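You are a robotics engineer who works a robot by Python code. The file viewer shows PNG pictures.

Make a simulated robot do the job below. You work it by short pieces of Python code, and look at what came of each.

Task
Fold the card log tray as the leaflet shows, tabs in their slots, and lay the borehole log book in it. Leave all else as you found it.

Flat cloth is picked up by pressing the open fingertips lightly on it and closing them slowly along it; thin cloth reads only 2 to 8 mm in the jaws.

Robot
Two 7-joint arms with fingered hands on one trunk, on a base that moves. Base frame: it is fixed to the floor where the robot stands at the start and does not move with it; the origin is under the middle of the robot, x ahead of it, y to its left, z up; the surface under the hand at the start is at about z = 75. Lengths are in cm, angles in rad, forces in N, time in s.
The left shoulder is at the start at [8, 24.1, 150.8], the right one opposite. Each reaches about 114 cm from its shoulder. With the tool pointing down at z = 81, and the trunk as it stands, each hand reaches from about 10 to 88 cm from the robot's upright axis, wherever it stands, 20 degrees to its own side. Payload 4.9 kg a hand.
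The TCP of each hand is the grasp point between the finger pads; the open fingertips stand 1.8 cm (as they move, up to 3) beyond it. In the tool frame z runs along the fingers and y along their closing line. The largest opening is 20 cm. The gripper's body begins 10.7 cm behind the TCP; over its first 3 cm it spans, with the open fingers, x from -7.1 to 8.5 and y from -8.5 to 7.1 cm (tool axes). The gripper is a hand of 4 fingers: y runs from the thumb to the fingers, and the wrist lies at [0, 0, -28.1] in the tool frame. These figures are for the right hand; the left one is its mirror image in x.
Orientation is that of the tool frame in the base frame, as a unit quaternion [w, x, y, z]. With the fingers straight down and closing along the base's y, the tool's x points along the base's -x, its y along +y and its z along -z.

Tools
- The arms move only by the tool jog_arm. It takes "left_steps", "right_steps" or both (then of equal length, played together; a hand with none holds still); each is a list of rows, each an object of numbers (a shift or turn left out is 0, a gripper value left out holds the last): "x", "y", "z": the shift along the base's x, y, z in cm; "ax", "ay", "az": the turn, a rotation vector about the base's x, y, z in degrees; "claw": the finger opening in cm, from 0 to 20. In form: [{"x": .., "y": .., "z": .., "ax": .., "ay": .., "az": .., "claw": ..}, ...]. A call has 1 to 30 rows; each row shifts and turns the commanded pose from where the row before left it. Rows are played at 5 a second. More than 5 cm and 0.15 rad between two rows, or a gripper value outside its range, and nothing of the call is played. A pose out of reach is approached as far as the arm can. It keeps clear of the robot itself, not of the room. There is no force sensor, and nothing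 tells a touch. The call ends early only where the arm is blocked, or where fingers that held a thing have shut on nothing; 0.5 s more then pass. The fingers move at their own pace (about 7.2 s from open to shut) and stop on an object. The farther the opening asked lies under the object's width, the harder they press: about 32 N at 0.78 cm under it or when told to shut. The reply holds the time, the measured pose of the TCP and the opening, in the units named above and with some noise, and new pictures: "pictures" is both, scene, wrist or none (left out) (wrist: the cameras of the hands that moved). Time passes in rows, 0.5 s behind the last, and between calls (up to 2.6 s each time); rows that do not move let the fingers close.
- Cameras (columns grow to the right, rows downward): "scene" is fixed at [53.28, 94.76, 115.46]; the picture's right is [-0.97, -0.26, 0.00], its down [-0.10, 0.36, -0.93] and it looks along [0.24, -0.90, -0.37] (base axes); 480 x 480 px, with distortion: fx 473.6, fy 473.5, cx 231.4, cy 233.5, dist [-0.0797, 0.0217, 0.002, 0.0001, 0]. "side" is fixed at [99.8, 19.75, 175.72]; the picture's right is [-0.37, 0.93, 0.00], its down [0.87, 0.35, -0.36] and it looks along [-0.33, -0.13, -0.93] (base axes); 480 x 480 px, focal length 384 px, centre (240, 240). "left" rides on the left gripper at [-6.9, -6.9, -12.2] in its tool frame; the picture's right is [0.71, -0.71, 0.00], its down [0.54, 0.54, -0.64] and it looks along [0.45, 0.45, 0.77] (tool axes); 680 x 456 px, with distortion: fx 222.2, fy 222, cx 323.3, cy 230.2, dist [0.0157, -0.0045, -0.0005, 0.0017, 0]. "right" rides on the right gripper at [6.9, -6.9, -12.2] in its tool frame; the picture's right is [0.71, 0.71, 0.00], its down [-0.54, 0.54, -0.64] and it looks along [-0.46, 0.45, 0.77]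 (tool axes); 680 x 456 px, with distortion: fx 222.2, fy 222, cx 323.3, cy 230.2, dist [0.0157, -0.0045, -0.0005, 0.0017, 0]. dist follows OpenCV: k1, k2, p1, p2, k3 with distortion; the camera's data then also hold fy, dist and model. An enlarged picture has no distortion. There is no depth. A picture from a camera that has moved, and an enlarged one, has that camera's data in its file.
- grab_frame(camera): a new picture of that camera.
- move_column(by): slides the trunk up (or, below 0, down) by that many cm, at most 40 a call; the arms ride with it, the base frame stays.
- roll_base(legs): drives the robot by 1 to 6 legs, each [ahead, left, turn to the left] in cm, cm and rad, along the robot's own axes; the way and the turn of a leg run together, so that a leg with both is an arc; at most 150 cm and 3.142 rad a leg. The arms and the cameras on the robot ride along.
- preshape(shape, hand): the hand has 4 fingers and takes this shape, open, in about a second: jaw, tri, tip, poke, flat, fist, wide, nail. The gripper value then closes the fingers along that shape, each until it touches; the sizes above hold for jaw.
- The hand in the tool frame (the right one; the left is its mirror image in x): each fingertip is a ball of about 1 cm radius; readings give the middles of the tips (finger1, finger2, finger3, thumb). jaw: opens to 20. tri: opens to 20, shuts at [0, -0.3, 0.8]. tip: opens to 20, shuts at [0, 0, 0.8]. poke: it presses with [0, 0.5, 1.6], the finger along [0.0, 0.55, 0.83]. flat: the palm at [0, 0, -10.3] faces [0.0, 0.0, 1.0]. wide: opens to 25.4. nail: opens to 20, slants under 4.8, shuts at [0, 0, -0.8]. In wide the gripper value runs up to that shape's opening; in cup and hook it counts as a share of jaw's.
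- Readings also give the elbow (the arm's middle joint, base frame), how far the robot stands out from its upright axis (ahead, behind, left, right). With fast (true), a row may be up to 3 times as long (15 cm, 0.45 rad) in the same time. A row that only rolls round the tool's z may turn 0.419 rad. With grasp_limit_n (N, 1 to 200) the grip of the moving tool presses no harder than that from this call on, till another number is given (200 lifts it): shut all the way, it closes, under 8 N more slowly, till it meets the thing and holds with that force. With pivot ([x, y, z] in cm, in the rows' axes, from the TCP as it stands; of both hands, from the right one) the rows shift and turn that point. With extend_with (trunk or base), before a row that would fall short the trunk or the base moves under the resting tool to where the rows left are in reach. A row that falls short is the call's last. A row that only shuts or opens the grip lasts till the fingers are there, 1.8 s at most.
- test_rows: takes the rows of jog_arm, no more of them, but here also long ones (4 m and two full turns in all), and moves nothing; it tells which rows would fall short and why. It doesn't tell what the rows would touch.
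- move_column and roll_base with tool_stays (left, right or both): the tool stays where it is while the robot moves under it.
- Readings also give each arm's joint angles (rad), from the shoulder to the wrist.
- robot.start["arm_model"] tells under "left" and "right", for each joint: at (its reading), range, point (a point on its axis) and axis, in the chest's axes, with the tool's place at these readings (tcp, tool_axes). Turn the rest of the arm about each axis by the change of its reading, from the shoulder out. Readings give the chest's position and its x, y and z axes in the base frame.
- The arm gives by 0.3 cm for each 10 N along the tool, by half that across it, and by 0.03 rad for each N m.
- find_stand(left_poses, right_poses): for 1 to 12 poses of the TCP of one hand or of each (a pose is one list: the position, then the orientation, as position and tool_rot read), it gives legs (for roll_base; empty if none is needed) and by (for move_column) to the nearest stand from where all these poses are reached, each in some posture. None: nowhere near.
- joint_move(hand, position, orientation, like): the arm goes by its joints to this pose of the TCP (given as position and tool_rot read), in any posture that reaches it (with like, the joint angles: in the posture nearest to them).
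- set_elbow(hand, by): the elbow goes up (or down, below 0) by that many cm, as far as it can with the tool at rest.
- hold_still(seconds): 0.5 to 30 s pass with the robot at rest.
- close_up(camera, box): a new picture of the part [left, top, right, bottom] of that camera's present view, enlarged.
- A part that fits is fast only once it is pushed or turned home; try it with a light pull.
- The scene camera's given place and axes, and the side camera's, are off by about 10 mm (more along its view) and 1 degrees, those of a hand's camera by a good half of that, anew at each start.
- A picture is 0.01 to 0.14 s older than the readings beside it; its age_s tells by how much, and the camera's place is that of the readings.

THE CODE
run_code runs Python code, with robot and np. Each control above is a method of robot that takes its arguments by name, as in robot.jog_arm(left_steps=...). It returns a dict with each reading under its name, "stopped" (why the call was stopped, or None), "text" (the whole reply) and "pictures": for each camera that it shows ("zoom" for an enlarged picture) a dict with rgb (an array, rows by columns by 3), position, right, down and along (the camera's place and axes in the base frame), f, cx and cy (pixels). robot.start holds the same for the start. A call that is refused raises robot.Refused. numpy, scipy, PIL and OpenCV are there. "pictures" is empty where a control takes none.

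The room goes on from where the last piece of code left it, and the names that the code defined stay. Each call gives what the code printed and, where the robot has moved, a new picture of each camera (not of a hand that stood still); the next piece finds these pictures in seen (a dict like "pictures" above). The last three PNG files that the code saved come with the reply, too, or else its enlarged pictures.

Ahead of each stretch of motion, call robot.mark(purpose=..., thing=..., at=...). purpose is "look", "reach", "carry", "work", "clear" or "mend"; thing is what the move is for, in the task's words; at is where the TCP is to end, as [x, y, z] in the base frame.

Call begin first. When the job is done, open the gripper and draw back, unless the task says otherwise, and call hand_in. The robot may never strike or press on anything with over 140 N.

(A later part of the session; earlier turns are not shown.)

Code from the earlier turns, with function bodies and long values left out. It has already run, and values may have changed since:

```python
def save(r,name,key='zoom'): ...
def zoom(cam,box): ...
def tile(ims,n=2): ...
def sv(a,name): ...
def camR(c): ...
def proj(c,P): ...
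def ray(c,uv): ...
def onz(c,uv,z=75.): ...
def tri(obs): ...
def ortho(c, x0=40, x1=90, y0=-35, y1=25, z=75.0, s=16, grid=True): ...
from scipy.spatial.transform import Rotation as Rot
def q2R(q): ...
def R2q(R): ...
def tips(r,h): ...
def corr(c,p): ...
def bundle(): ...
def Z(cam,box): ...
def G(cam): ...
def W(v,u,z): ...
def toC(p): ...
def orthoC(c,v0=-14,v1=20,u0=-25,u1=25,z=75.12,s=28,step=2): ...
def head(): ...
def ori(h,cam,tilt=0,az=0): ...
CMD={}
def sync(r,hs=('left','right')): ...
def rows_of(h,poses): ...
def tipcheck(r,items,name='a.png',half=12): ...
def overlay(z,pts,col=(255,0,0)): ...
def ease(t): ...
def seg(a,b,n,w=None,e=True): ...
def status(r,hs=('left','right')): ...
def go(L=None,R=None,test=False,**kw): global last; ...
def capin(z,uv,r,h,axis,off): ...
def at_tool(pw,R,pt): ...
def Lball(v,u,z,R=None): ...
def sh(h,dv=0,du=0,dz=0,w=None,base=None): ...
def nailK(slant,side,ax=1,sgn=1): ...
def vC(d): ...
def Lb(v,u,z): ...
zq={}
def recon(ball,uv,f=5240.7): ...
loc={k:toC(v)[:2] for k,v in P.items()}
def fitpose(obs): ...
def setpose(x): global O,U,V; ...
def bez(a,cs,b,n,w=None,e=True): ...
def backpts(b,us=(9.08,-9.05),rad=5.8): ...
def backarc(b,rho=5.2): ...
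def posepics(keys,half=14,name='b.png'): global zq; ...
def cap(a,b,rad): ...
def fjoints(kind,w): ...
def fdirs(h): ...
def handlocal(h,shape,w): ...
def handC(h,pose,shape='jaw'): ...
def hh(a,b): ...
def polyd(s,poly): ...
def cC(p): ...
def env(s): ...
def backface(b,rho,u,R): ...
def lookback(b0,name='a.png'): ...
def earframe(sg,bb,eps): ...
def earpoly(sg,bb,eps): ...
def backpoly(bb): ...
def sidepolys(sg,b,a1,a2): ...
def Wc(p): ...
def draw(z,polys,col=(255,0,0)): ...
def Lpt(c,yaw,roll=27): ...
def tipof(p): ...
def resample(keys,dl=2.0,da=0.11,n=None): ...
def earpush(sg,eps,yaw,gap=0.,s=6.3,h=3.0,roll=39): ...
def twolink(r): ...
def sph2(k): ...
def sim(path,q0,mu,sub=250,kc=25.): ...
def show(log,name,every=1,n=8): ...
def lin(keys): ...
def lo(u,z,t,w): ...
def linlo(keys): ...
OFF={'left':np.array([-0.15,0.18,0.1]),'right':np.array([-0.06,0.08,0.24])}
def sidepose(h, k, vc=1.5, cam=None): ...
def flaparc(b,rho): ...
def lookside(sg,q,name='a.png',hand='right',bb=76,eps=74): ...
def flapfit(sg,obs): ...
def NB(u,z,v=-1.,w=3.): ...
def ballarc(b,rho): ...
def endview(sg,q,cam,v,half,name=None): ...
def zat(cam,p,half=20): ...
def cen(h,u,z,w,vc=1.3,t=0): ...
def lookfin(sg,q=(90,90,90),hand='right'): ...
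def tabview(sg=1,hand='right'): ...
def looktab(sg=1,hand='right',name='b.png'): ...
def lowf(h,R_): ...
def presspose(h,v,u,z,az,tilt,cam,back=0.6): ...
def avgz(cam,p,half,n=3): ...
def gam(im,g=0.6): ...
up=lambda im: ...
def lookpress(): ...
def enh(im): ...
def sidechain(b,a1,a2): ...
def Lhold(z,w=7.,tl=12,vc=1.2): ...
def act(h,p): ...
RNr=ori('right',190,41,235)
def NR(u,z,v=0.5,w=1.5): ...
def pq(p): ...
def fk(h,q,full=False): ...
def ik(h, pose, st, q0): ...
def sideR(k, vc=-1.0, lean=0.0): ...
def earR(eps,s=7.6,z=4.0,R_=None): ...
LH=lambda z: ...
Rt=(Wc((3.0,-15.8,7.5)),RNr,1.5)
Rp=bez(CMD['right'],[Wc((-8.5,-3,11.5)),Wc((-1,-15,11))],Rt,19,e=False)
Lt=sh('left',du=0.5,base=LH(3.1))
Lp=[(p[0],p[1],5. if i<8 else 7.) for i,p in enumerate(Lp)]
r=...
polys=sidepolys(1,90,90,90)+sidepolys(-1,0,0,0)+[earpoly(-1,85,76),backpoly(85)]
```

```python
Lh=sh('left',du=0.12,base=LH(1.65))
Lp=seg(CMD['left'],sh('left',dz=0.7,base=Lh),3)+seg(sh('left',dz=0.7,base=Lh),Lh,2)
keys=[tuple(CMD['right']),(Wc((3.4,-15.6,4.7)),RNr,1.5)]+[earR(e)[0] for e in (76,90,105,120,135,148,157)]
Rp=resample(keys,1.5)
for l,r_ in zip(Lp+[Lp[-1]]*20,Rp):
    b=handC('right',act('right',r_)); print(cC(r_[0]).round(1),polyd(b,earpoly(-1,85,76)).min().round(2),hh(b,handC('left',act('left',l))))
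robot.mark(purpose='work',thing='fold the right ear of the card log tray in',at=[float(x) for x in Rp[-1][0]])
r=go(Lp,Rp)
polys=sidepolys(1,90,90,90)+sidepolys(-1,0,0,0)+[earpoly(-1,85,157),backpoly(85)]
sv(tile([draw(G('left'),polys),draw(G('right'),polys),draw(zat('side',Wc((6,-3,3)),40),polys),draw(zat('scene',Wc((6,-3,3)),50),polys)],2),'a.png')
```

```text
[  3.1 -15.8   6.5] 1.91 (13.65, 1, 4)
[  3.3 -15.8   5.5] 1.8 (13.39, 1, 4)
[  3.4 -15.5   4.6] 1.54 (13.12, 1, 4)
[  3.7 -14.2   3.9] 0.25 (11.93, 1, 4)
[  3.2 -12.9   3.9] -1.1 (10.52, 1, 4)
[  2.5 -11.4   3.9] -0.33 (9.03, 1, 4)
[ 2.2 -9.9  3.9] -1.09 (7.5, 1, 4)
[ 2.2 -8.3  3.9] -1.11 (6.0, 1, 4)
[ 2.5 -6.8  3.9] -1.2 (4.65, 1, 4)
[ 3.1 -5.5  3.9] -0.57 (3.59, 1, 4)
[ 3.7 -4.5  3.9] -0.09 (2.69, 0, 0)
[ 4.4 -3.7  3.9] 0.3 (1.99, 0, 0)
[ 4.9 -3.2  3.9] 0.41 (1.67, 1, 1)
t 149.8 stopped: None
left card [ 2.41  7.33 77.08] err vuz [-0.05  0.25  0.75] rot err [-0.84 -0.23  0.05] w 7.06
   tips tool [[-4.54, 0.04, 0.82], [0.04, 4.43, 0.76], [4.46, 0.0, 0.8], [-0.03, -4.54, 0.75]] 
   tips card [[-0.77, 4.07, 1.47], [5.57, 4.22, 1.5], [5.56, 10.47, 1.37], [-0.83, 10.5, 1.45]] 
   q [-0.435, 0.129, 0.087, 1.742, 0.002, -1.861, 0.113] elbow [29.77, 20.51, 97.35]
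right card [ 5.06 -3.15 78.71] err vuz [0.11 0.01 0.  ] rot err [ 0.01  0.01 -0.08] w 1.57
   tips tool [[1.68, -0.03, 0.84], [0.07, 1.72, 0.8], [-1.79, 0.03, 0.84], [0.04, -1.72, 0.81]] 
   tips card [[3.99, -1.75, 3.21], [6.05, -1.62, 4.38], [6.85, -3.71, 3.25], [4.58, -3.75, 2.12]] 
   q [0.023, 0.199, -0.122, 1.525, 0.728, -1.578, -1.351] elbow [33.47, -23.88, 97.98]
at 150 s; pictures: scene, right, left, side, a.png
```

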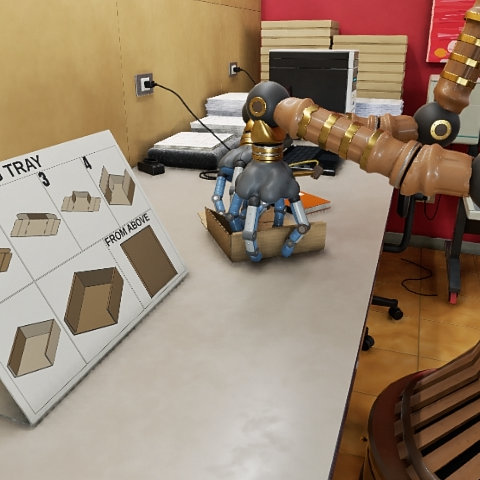

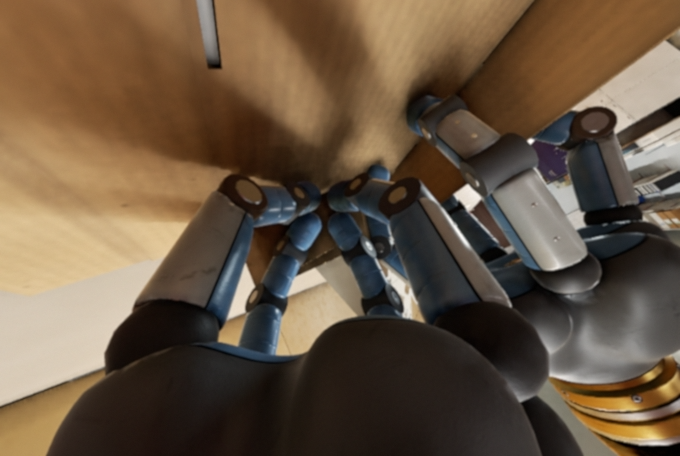

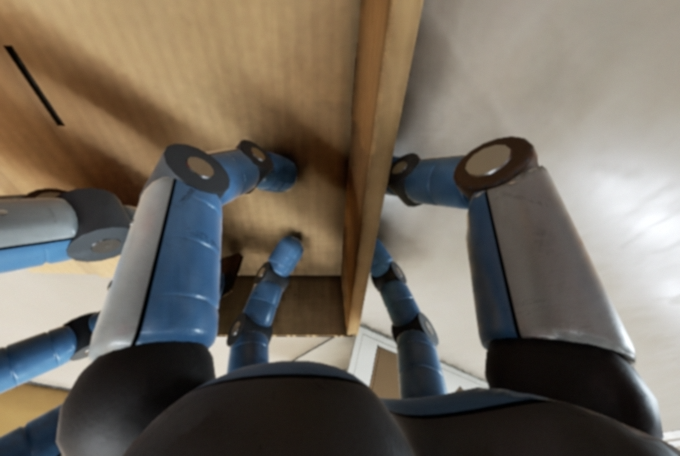

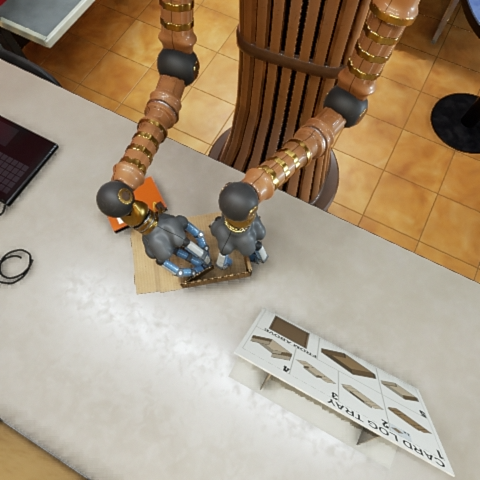

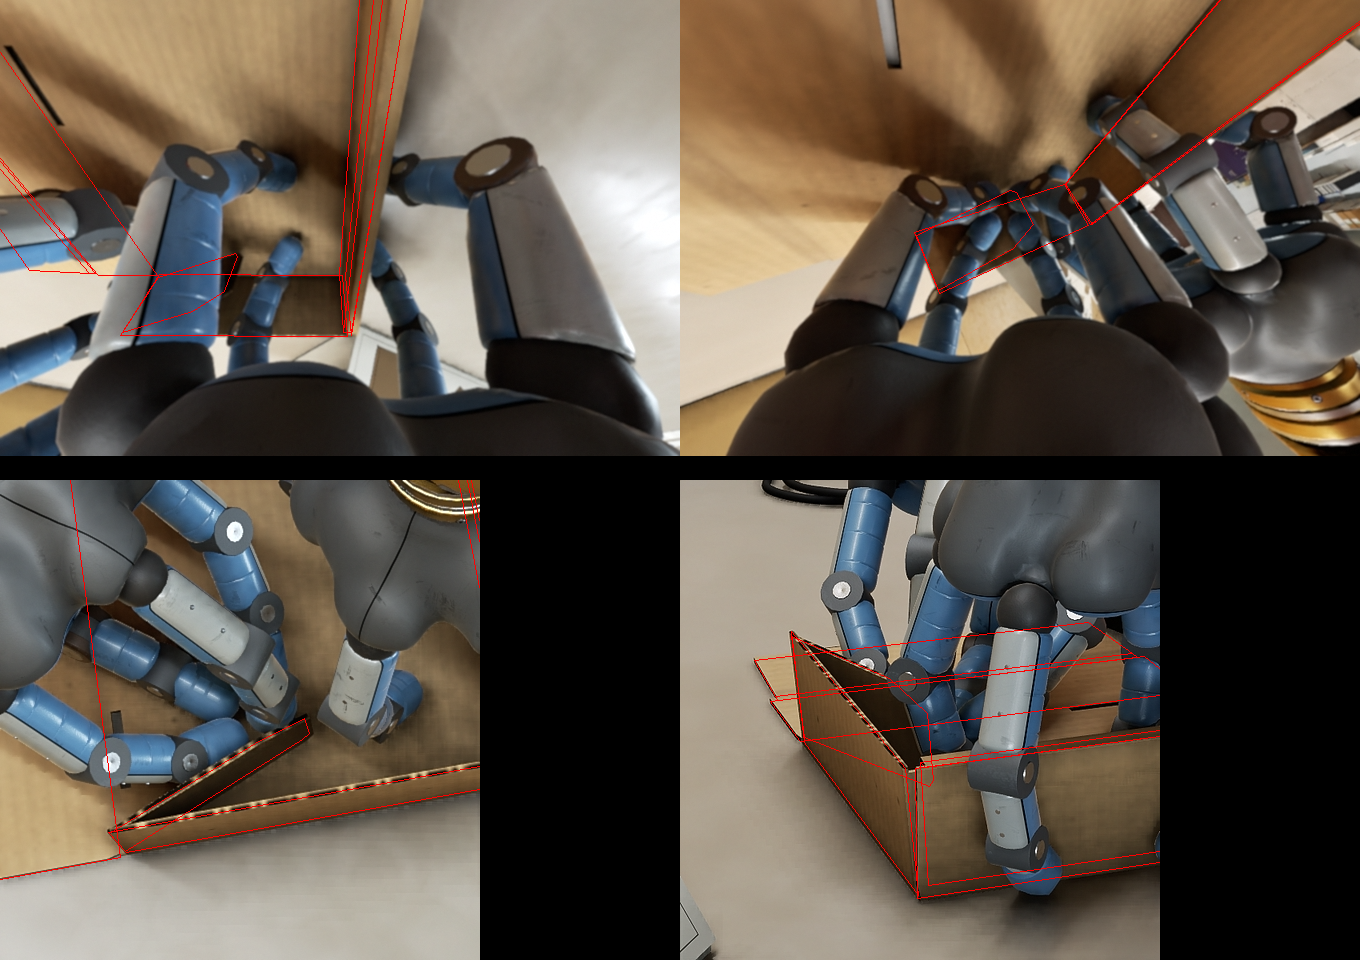

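```python
TH_R=np.array([0,-1.,0])
def NR(u,z,v=0.5,w=1.5): return (at_tool(Wc(np.array([v,-u,z])-OFF['right']),RNr,TH_R*(w/2+0.96)+[0,0,0.8]),RNr,w)
keys=[tuple(CMD['right'])]+[earR(e)[0] for e in (135,105)]+[(Wc((1.6,-16,4.1)),RNr,1.5),NR(22.4,2.3),NR(23.1,1.6)]
Rp=resample(keys,2.2)
robot.mark(purpose='reach',thing='edge of the right flap of the card log tray',at=[float(x) for x in Rp[-1][0]])
r=go(None,Rp)
polys=sidepolys(1,90,90,90)+sidepolys(-1,0,0,0)+[earpoly(-1,85,85),backpoly(85)]
p=tips(r,'right')[3]
sv(tile([draw(zat('right',p,45),polys),draw(zat('left',p,45),polys),draw(zat('side',Wc((5,-10,3)),30),polys),draw(zat('side',p,20),polys)],2),'a.png')
```

```text
t 152.7 stopped: None
right card [  0.95 -22.45  78.2 ] err vuz [-0.11  0.13  0.16] rot err [ 0.01  0.01 -0.08] w 1.53
   tips tool [[1.68, -0.03, 0.84], [0.01, 1.72, 0.83], [-1.79, 0.03, 0.84], [0.04, -1.72, 0.81]] 
   tips card [[-0.13, -21.05, 2.7], [2.0, -20.93, 3.85], [2.74, -23.01, 2.74], [0.47, -23.05, 1.61]] 
   q [0.246, 0.393, -0.021, 1.237, 0.723, -1.721, -1.656] elbow [41.18, -29.08, 101.39]
at 153 s; pictures: scene, right, side, a.png
```

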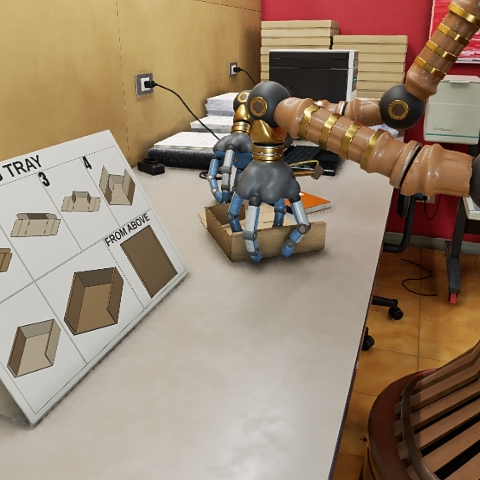

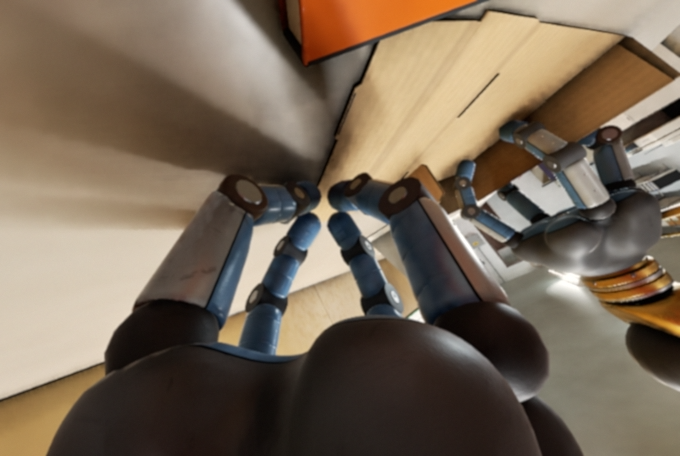

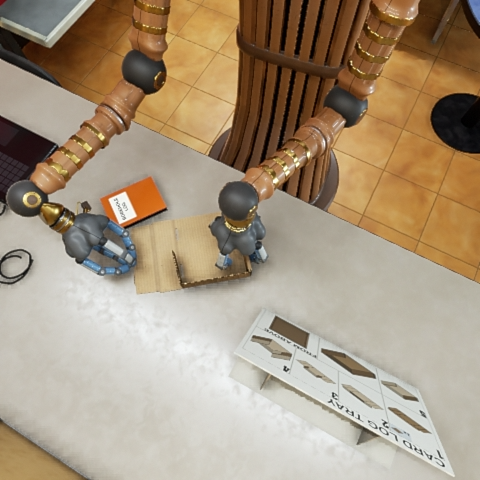

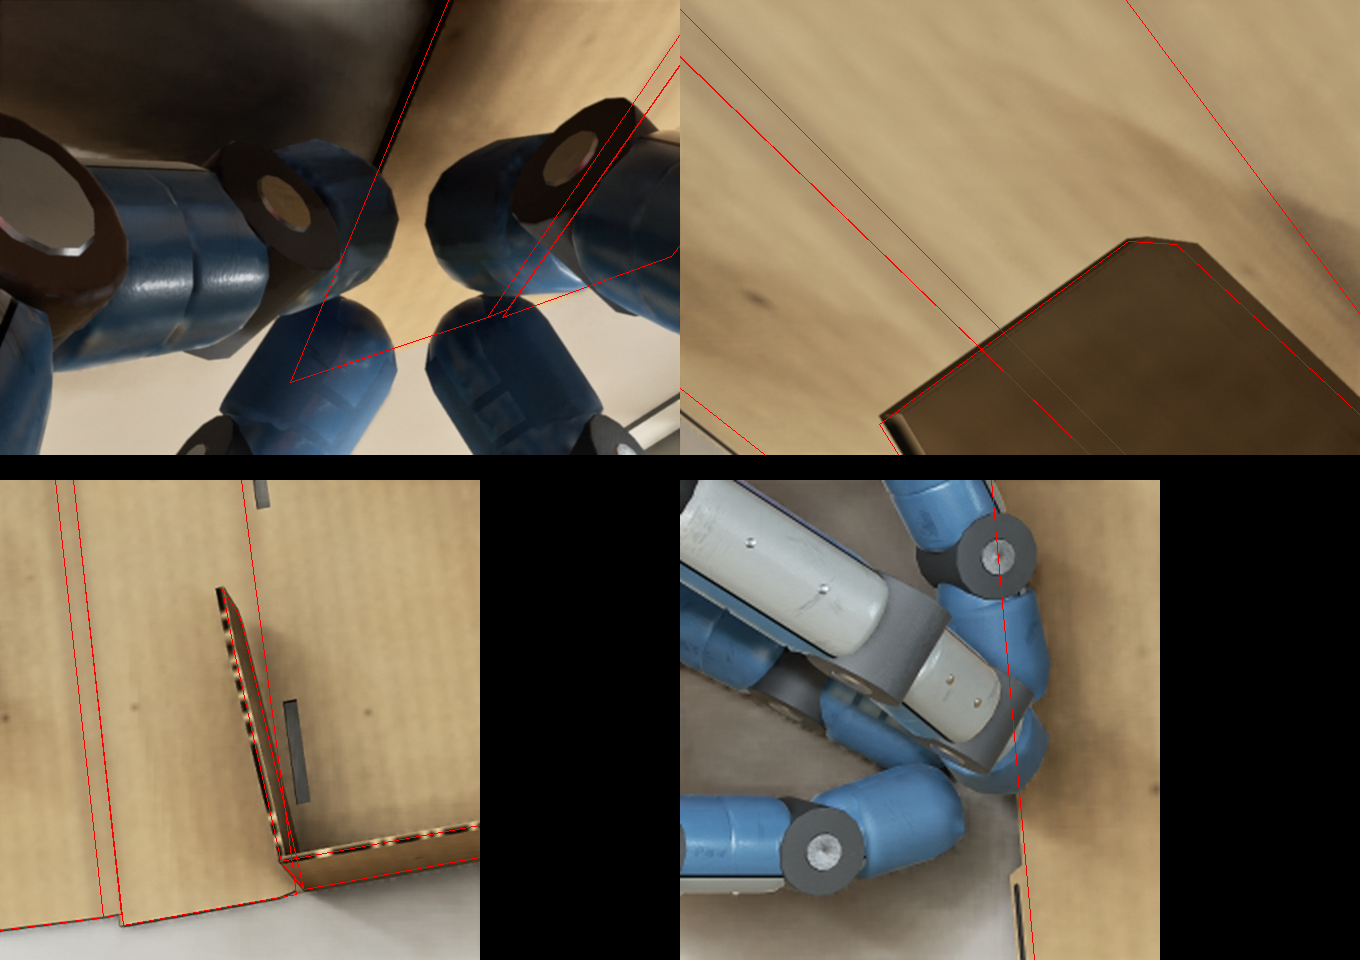

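```python
def flapR(b,rho): return NR(15.80+rho*np.cos(np.radians(b))+0.92,0.12+rho*np.sin(np.radians(b))+1.01)
Rp=[NR(23.05,1.15),NR(22.9,0.9),NR(22.45,0.88),NR(21.95,0.88),NR(21.6,0.92)]+[flapR(b,rho) for b,rho in((4,4.85),(14,4.85),(28,4.83),(44,4.8),(60,4.75),(75,4.7),(88,4.7))]
print([cC(p[0]).round(2).tolist() for p in Rp])
robot.mark(purpose='work',thing='lift and crease the right flap of the card log tray',at=[float(x) for x in Rp[-1][0]])
r=go(None,Rp); status(r,['left'])
lookside(-1,(0,0,88),'a.png','right',85,85)
```

```text
[[1.06, -22.52, 2.74], [1.06, -22.37, 2.49], [1.06, -21.92, 2.47], [1.06, -21.42, 2.47], [1.06, -21.07, 2.51], [1.06, -21.03, 3.05], [1.06, -20.9, 3.89], [1.06, -20.46, 4.98], [1.06, -19.65, 6.05], [1.06, -18.57, 6.83], [1.06, -17.41, 7.26], [1.06, -16.36, 7.41]]
t 155.5 stopped: None
right card [  1.13 -16.6   82.36] err vuz [ 0.07 -0.24  0.1 ] rot err [-0.14  0.01 -0.08] w 1.48
   tips tool [[1.68, -0.03, 0.84], [0.01, 1.72, 0.83], [-1.79, 0.03, 0.84], [0.04, -1.72, 0.81]] 
   tips card [[0.06, -15.2, 6.86], [2.19, -15.09, 8.01], [2.93, -17.16, 6.89], [0.66, -17.21, 5.77]] 
   q [0.187, 0.3, -0.038, 1.475, 0.742, -1.777, -1.501] elbow [37.63, -26.8, 99.67]
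left card [ 2.48  7.48 77.26] err vuz [0.02 0.4  0.93] rot err [-0.63 -0.5   0.14] w 7.05
   tips tool [[-4.48, 0.03, 0.8], [0.01, 4.64, 0.96], [4.46, 0.0, 0.8], [-0.03, -4.54, 0.75]] 
   tips card [[-0.66, 4.27, 1.65], [5.78, 4.2, 1.5], [5.63, 10.63, 1.57], [-0.76, 10.65, 1.61]] 
   q [-0.435, 0.126, 0.087, 1.747, -0.005, -1.859, 0.113] elbow [29.66, 20.33, 96.96]
at 155 s; pictures: scene, right, side, a.png
```

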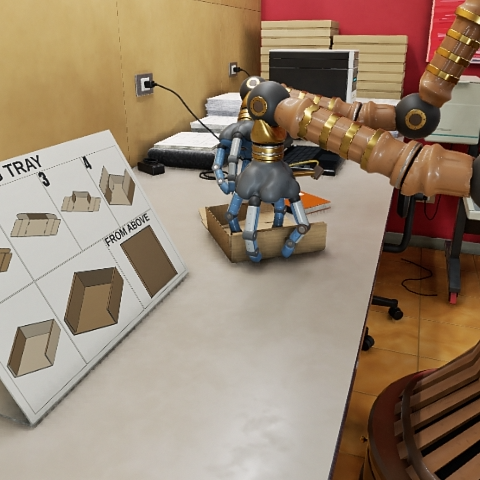

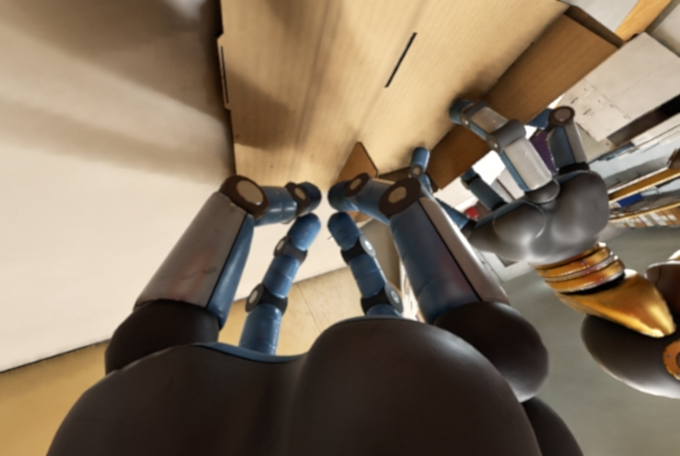

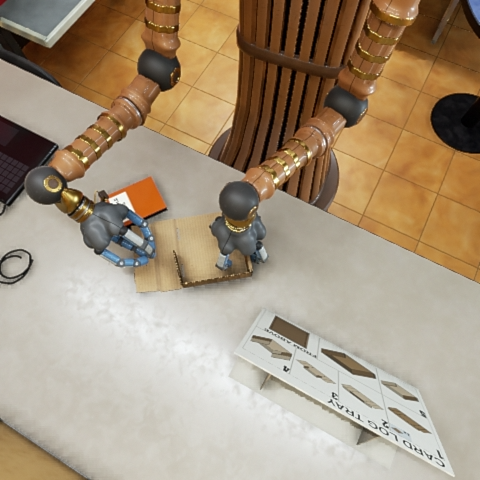

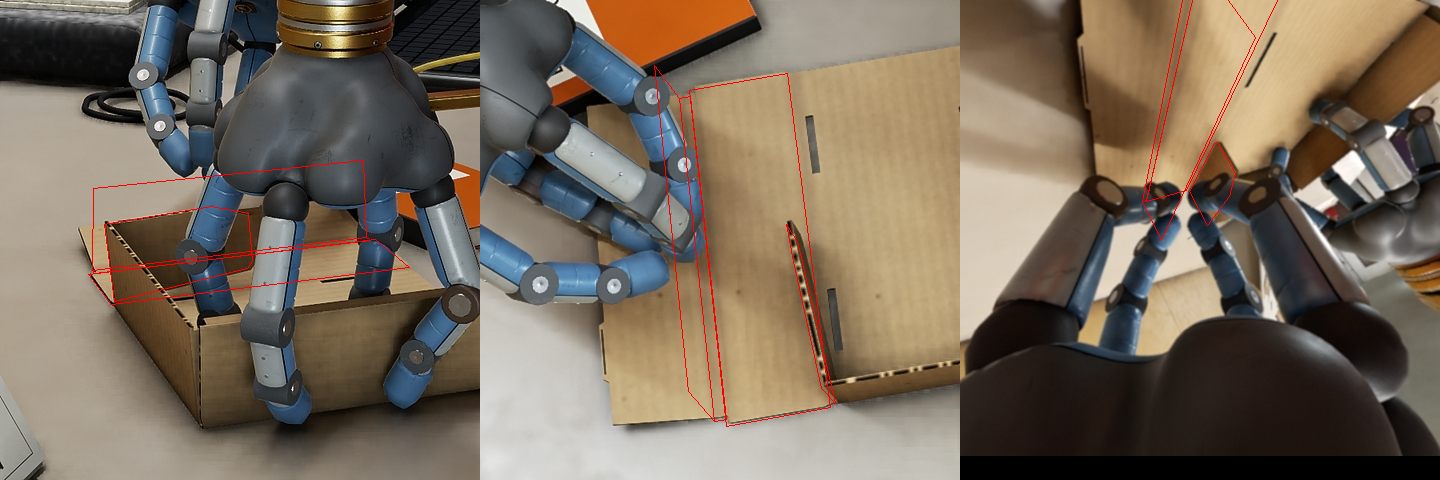

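```python
print(loc)
ims=[]
for cam,p,half in(('scene',(9.6,-19,0.5),16),('side',(9.6,-18.5,0.5),16),('right',(-6,-21,0.5),70),('side',(-9.6,-19,0.5),16)):
    z=avgz(cam,Wc(p),half); z2=dict(z); z2['rgb']=draw(z,sidepolys(-1,0,0,0)); ims.append(draw(z2,sidepolys(-1,0,0,12)[2:],(0,255,0)))
sv(tile(ims,2),'a.png')
```

```text
{'L1': array([3.72, 7.41]), 'L2': array([ 0.19, 22.53]), 'L3': array([-14.98,  19.14]), 'R1': array([-31.8, -28.8]), 'R2': array([-16.73, -25.4 ]), 'R3': array([-13.35, -40.5 ]), 'LB': array([ 9.6 , 21.43]), 'LF': array([-9.57, 21.44]), 'RB': array([  9.58, -21.41]), 'RF': array([ -9.56, -21.45]), 'bL': array([15.94,  9.15]), 'bR': array([15.93, -9.02]), 'eL1': array([14.13, 18.74]), 'eL2': array([15.25, 16.26]), 'eR1': array([ 14.24, -18.71]), 'eR2': array([ 15.25, -16.2 ]), 'sLB': array([5.38, 8.68]), 'sLF': array([-5.39,  8.69]), 'sRB': array([ 5.41, -8.7 ]), 'sRF': array([-5.4 , -8.67]), 'kA': array([-20.38, -29.93]), 'kB': array([-25.  , -14.68]), 'kC': array([-14.11, -11.41]), 'kD': array([ -9.49, -26.69]), 'wLF': array([-10.3,   9.4]), 'wRF': array([-10.3, -15.2]), 'wRB': array([ 10.3, -15.2])}
at 155 s; pictures: a.png
```

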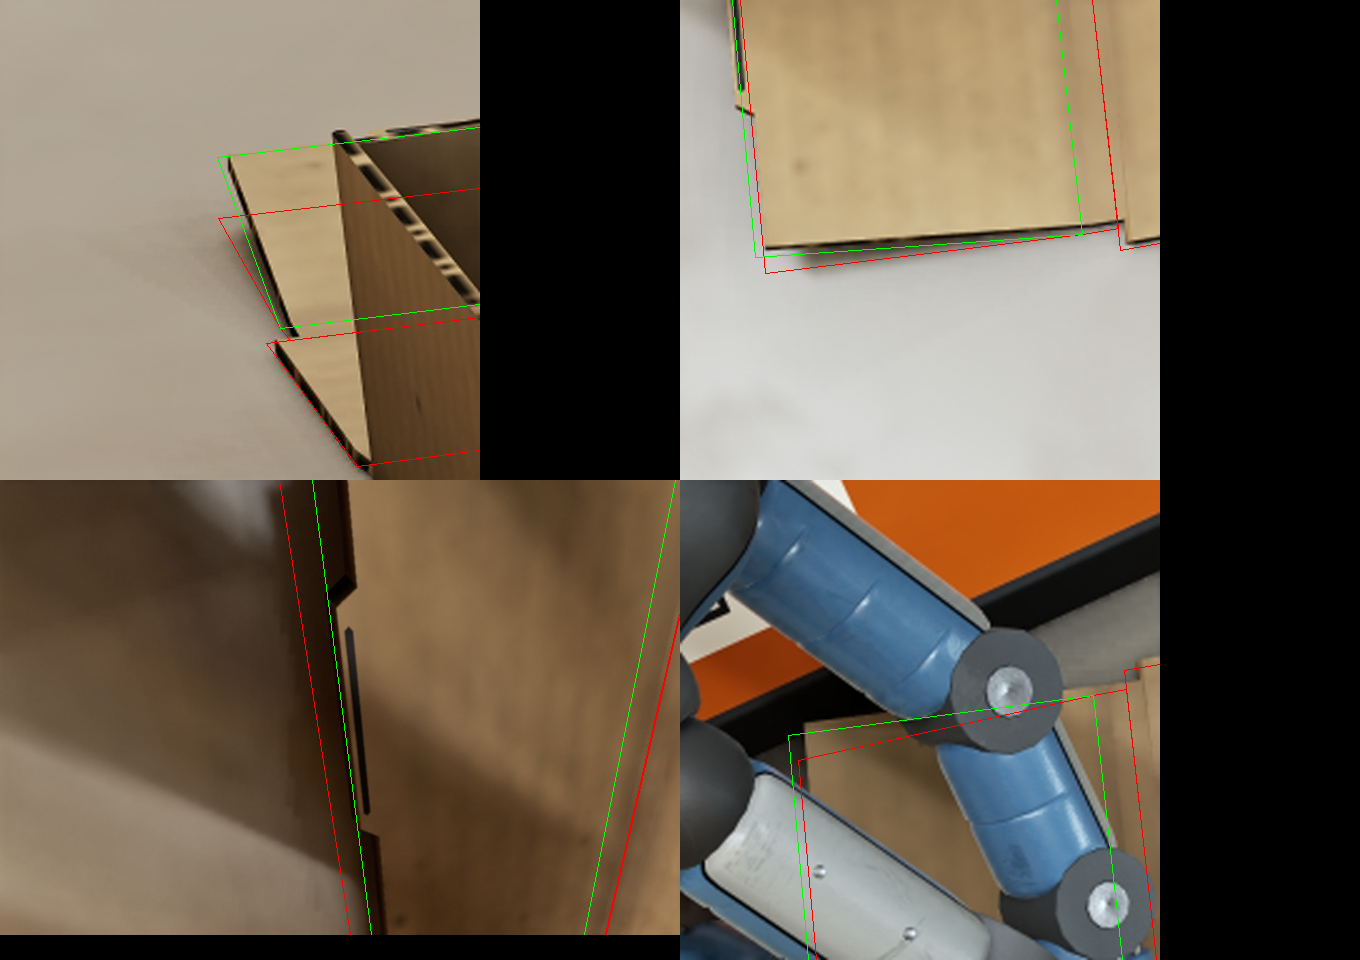

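```python
posepics([('side','wRB'),('side','wRF'),('side','sRF'),('side','sRB'),('scene','wRB'),('left','sRF')],half=14)
```

```text
side wRB [[242.12 249.38]]
side wRF [[246.53 248.89]]
side sRF [[244.44 247.26]]
side sRB [[240.67 254.53]]
scene wRB [[251.01 248.04]]
left sRF [[344.9  229.99]]
at 155 s; pictures: none, as the robot has not moved
```

View /workdir/runs/start0/b.png

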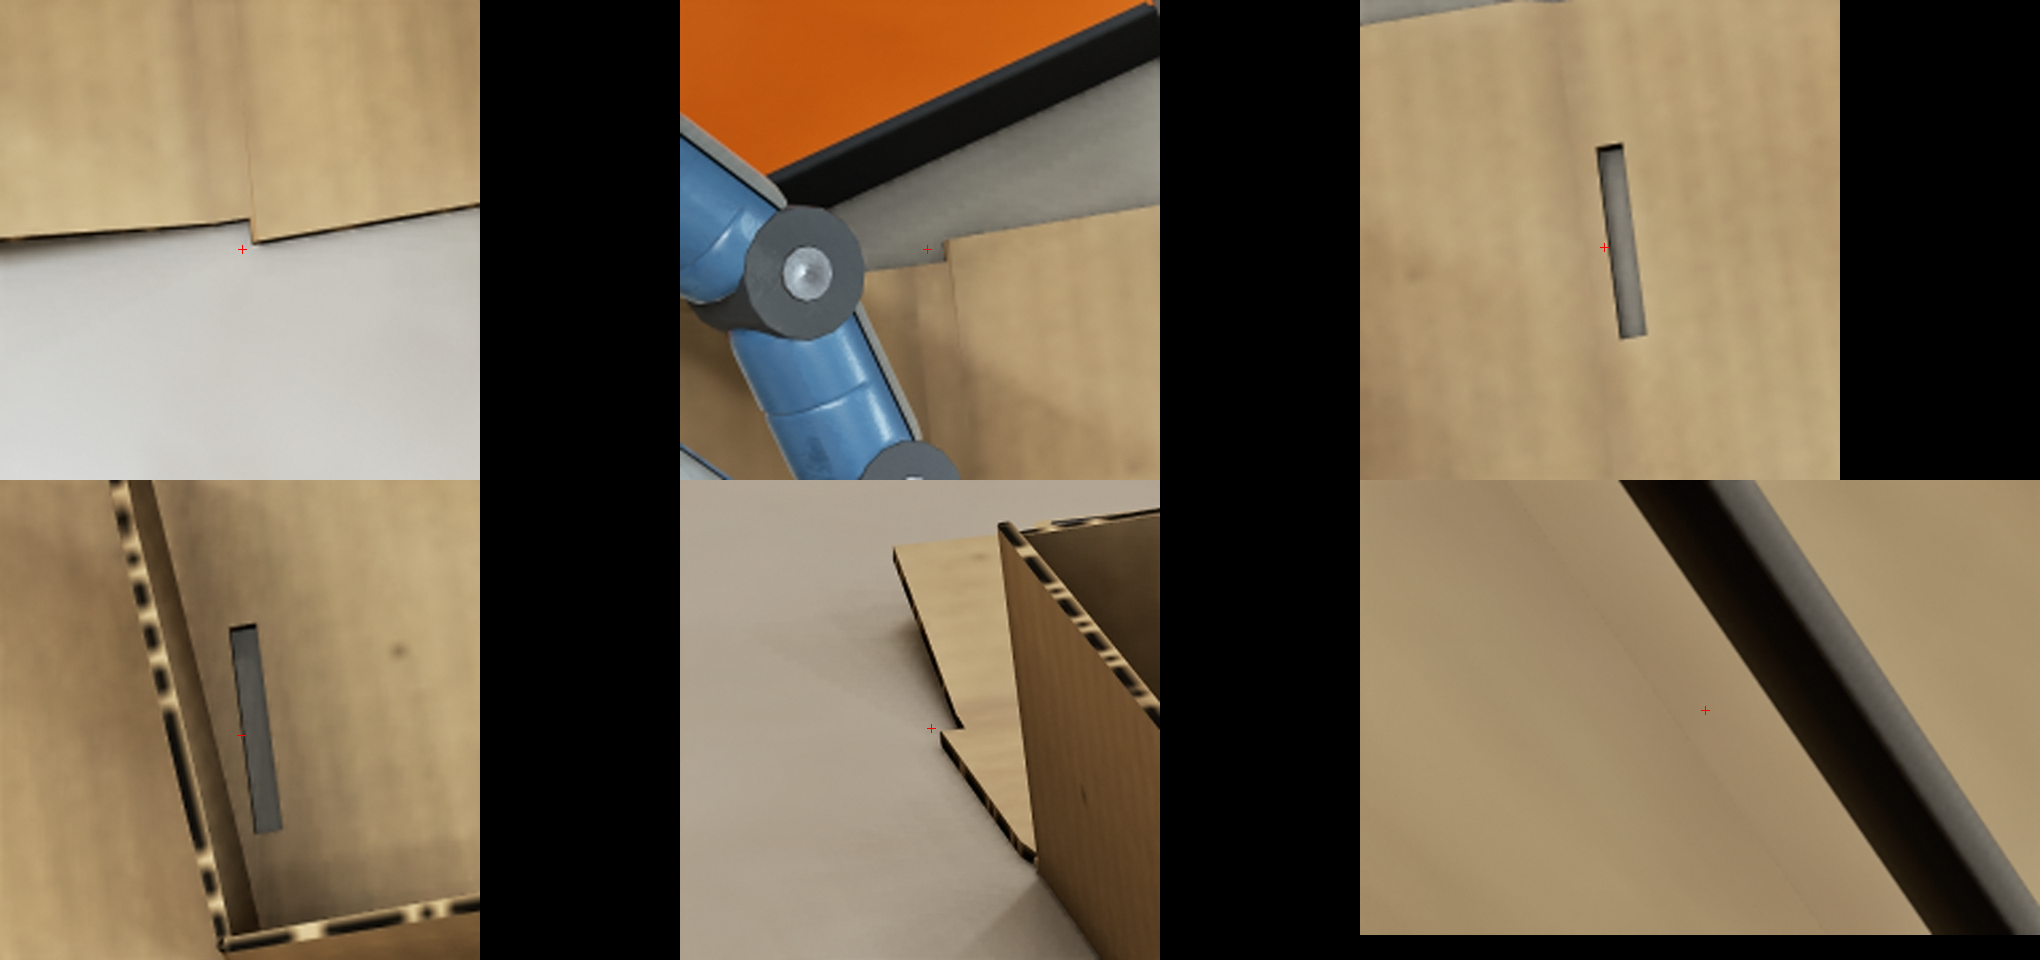

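```python
x=fitpose([(zq[k],loc[k[1]],uv) for k,uv in ((('side','wRB'),(253,241)),(('side','wRF'),(268,240)),(('side','sRF'),(261,241)),(('side','sRB'),(256,248)),(('scene','wRB'),(261,251)))]); setpose(x)
OFF['right']=np.array([-0.02,-0.05,0.1])
def ballR(b,rho):
    b=np.radians(b); return NR(15.95+rho*np.cos(b)+.15*np.sin(b)+0.98,0.17+rho*np.sin(b)-.15*np.cos(b)-0.2,w=3.)
arc=[(14,5.2),(21,5.1),(31,5.0),(44,4.92),(58,4.85),(72,4.8),(86,4.8),(100,4.8)]
for b,rho in arc:
    p=ballR(b,rho); a=handC('right',act('right',p)); fl=sidepolys(-1,0,0,b)[2]
    print(b,cC(p[0]).round(2),[polyd(a[a[:,4]==i],fl).min().round(2) for i in range(6)],env(a))
z=avgz('scene',Wc((9.6,-19,0.5)),16); sv(draw(z,sidepolys(-1,0,0,12)),'a.png')
keys=[tuple(CMD['right']),NR(20.5,5.0,w=3.),NR(22.9,3.0,w=3.),NR(23.1,1.35,w=3.)]
Rp=[(p[0],p[1],3.) for p in resample(keys,1.7)]+[NR(22.85,1.03,w=3.),NR(22.35,1.0,w=3.)]
for p in Rp:
    a=handC('right',act('right',p)); print(cC(p[0]).round(2),polyd(a,sidepolys(-1,0,0,12)[2]).min().round(2),env(a))
```

```text
shift [0.01 0.29] turn -0.46254204633484247 res [ 0.73 -0.44 -1.25 -0.35  1.81 -0.09 -1.43  0.6  -0.21  0.4 ]
14 [  1.28 -20.86   3.2 ] [np.float64(0.3), np.float64(2.16), np.float64(0.2), np.float64(-0.23), np.float64(8.66), np.float64(8.27)] {'leaf': 32.6, 'book': 4.2, 'table': 0.04}
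21 [  1.28 -20.6    3.78] [np.float64(0.55), np.float64(2.27), np.float64(0.1), np.float64(-0.24), np.float64(8.56), np.float64(8.18)] {'leaf': 32.4, 'book': 4.2, 'table': 0.61}
31 [  1.28 -20.15   4.53] [np.float64(0.87), np.float64(2.34), np.float64(-0.01), np.float64(-0.17), np.float64(8.45), np.float64(8.09)] {'leaf': 32.0, 'book': 4.4, 'table': 1.37}
44 [  1.28 -19.43   5.4 ] [np.float64(1.0), np.float64(2.27), np.float64(-0.11), np.float64(-0.03), np.float64(8.37), np.float64(8.03)] {'leaf': 31.4, 'book': 4.7, 'table': 2.23}
58 [  1.28 -18.48   6.12] [np.float64(1.01), np.float64(2.09), np.float64(-0.13), np.float64(0.1), np.float64(8.32), np.float64(8.03)] {'leaf': 30.6, 'book': 5.1, 'table': 2.96}
72 [  1.28 -17.41   6.61] [np.float64(0.88), np.float64(1.9), np.float64(-0.05), np.float64(0.18), np.float64(8.32), np.float64(8.09)] {'leaf': 29.8, 'book': 5.6, 'table': 3.44}
86 [  1.28 -16.27   6.87] [np.float64(0.68), np.float64(1.77), np.float64(0.08), np.float64(0.18), np.float64(8.42), np.float64(8.24)] {'leaf': 28.9, 'book': 6.1, 'table': 3.7}
100 [  1.28 -15.1    6.84] [np.float64(0.52), np.float64(1.68), np.float64(0.27), np.float64(0.04), np.float64(8.56), np.float64(8.41)] {'leaf': 28.0, 'book': 6.3, 'table': 3.68}
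[  1.23 -17.85   7.35] 3.13 {'leaf': 30.2, 'book': 6.0, 'table': 4.19}
[  1.28 -19.44   7.1 ] 2.55 {'leaf': 31.4, 'book': 5.6, 'table': 3.94}
[  1.28 -21.15   6.06] 1.43 {'leaf': 32.8, 'book': 5.2, 'table': 2.9}
[  1.28 -21.85   4.66] 0.69 {'leaf': 33.4, 'book': 4.9, 'table': 1.5}
[  1.28 -21.95   3.47] 0.45 {'leaf': 33.5, 'book': 4.6, 'table': 0.3}
[  1.28 -21.7    3.15] 0.19 {'leaf': 33.3, 'book': 4.4, 'table': -0.02}
[  1.28 -21.2    3.12] -0.01 {'leaf': 32.9, 'book': 4.3, 'table': -0.05}
at 155 s; pictures: a.png
```

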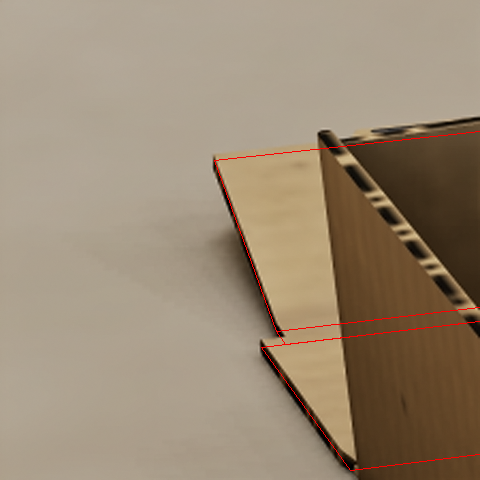

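```python
vn=-0.9
def ballR(b,rho):
    b=np.radians(b); return NR(15.95+rho*np.cos(b)+.15*np.sin(b)+0.98,0.17+rho*np.sin(b)-.15*np.cos(b)-0.2,v=vn,w=3.)
keys=[tuple(CMD['right']),NR(20.5,5.0,-0.3,3.),NR(22.9,3.0,vn,3.),NR(23.1,1.35,vn,3.)]
Rp=[(p[0],p[1],3.) for p in resample(keys,1.5)]+[NR(22.9,1.0,vn,3.),NR(22.4,0.97,vn,3.)]
robot.mark(purpose='mend',thing='edge of the right flap of the card log tray',at=[float(x) for x in Rp[-1][0]])
r=go(None,Rp)
p=tips(r,'right')[3]; polys=sidepolys(-1,0,0,12)
sv(tile([draw(zat('right',p,45),polys),draw(zat('scene',p,16),polys),draw(zat('scene',Wc((9.6,-19,0.5)),16),polys)],3),'a.png')
```

```text
t 157.6 stopped: None
right card [ -0.29 -21.13  78.11] err vuz [-0.16  0.12  0.17] rot err [-0.15 -0.09 -0.12] w 2.98
   tips tool [[2.48, -0.04, 0.79], [0.05, 2.43, 0.85], [-2.45, -0.06, 0.8], [-0.06, -2.39, 0.83]] 
   tips card [[-2.05, -19.32, 2.63], [1.03, -19.14, 4.21], [2.0, -22.14, 2.62], [-0.95, -22.21, 1.07]] 
   q [0.244, 0.344, -0.024, 1.307, 0.723, -1.733, -1.639] elbow [39.24, -28.66, 100.2]
at 158 s; pictures: scene, right, side
```

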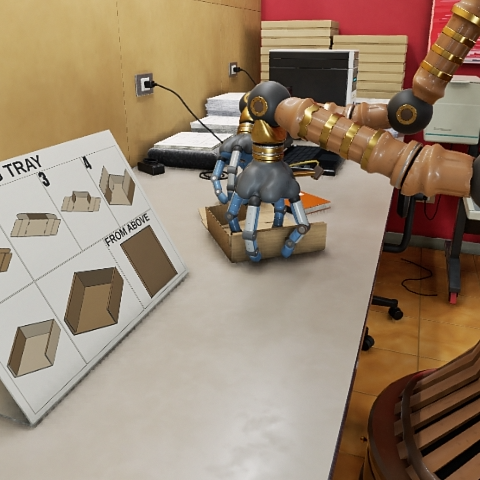

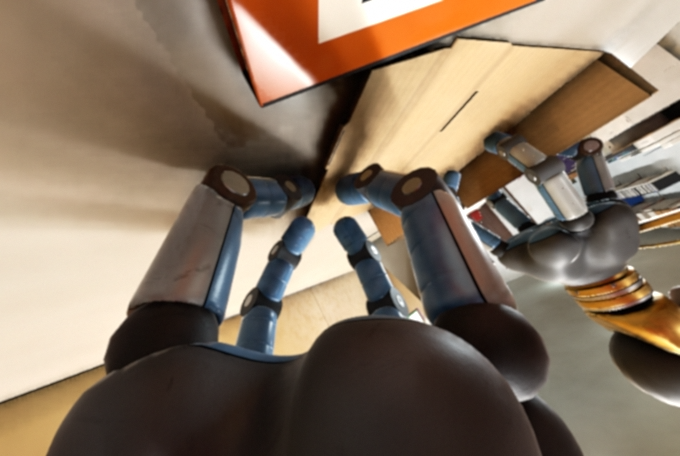

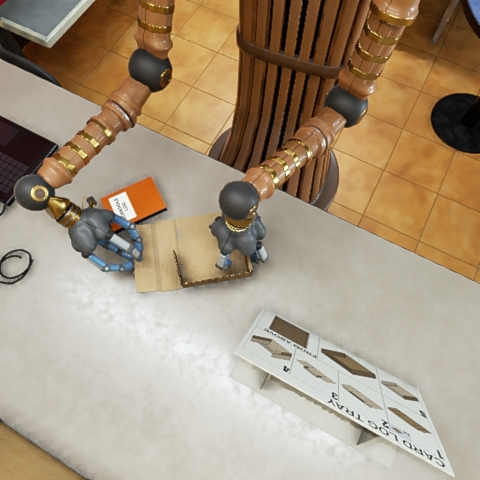

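View /workdir/runs/start0/a.png

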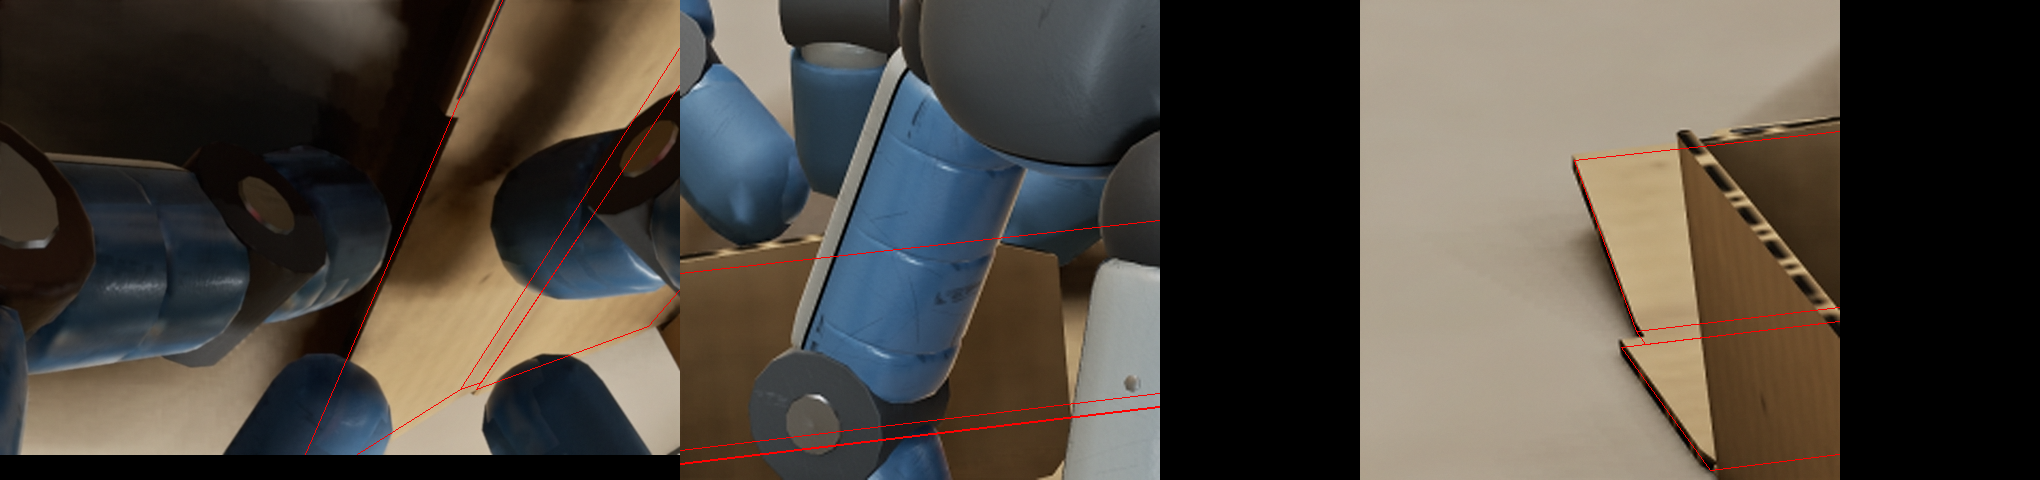

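```python
arc=[(14,5.2),(21,5.12),(31,5.03),(44,4.95),(58,4.87),(72,4.8),(86,4.8),(100,4.8)]
Rp=[ballR(*a) for a in arc]
robot.mark(purpose='work',thing='crease the right flap of the card log tray',at=[float(x) for x in Rp[-1][0]])
r=go(None,Rp); status(r,['left'])
lookside(-1,(0,0,95),'c1.png','right',85,85)
```

```text
t 159.7 stopped: None
right card [ -0.07 -15.11  82.1 ] err vuz [ 0.05 -0.01  0.41] rot err [-0.15 -0.37 -0.35] w 2.91
   tips tool [[2.48, -0.04, 0.79], [0.05, 2.43, 0.85], [-2.3, 0.21, 0.79], [0.02, -2.33, 0.77]] 
   tips card [[-1.82, -13.29, 6.61], [1.25, -13.11, 8.2], [2.2, -15.87, 6.81], [-0.8, -16.14, 5.14]] 
   q [0.187, 0.25, -0.045, 1.536, 0.742, -1.775, -1.491] elbow [35.71, -26.58, 98.78]
left card [ 2.2   7.11 77.14] err vuz [-0.2   0.3   0.81] rot err [-0.8   0.09 -0.02] w 7.03
   tips tool [[-4.51, 0.15, 0.78], [-0.27, 4.26, 0.71], [4.39, 0.19, 0.81], [-0.01, -4.37, 0.75]] 
   tips card [[-0.87, 3.78, 1.57], [5.04, 3.92, 1.59], [5.41, 10.1, 1.42], [-0.93, 10.16, 1.53]] 
   q [-0.433, 0.131, 0.089, 1.738, 0.002, -1.864, 0.11] elbow [29.64, 20.41, 97.07]
at 160 s; pictures: scene, right, side, c1.png
```

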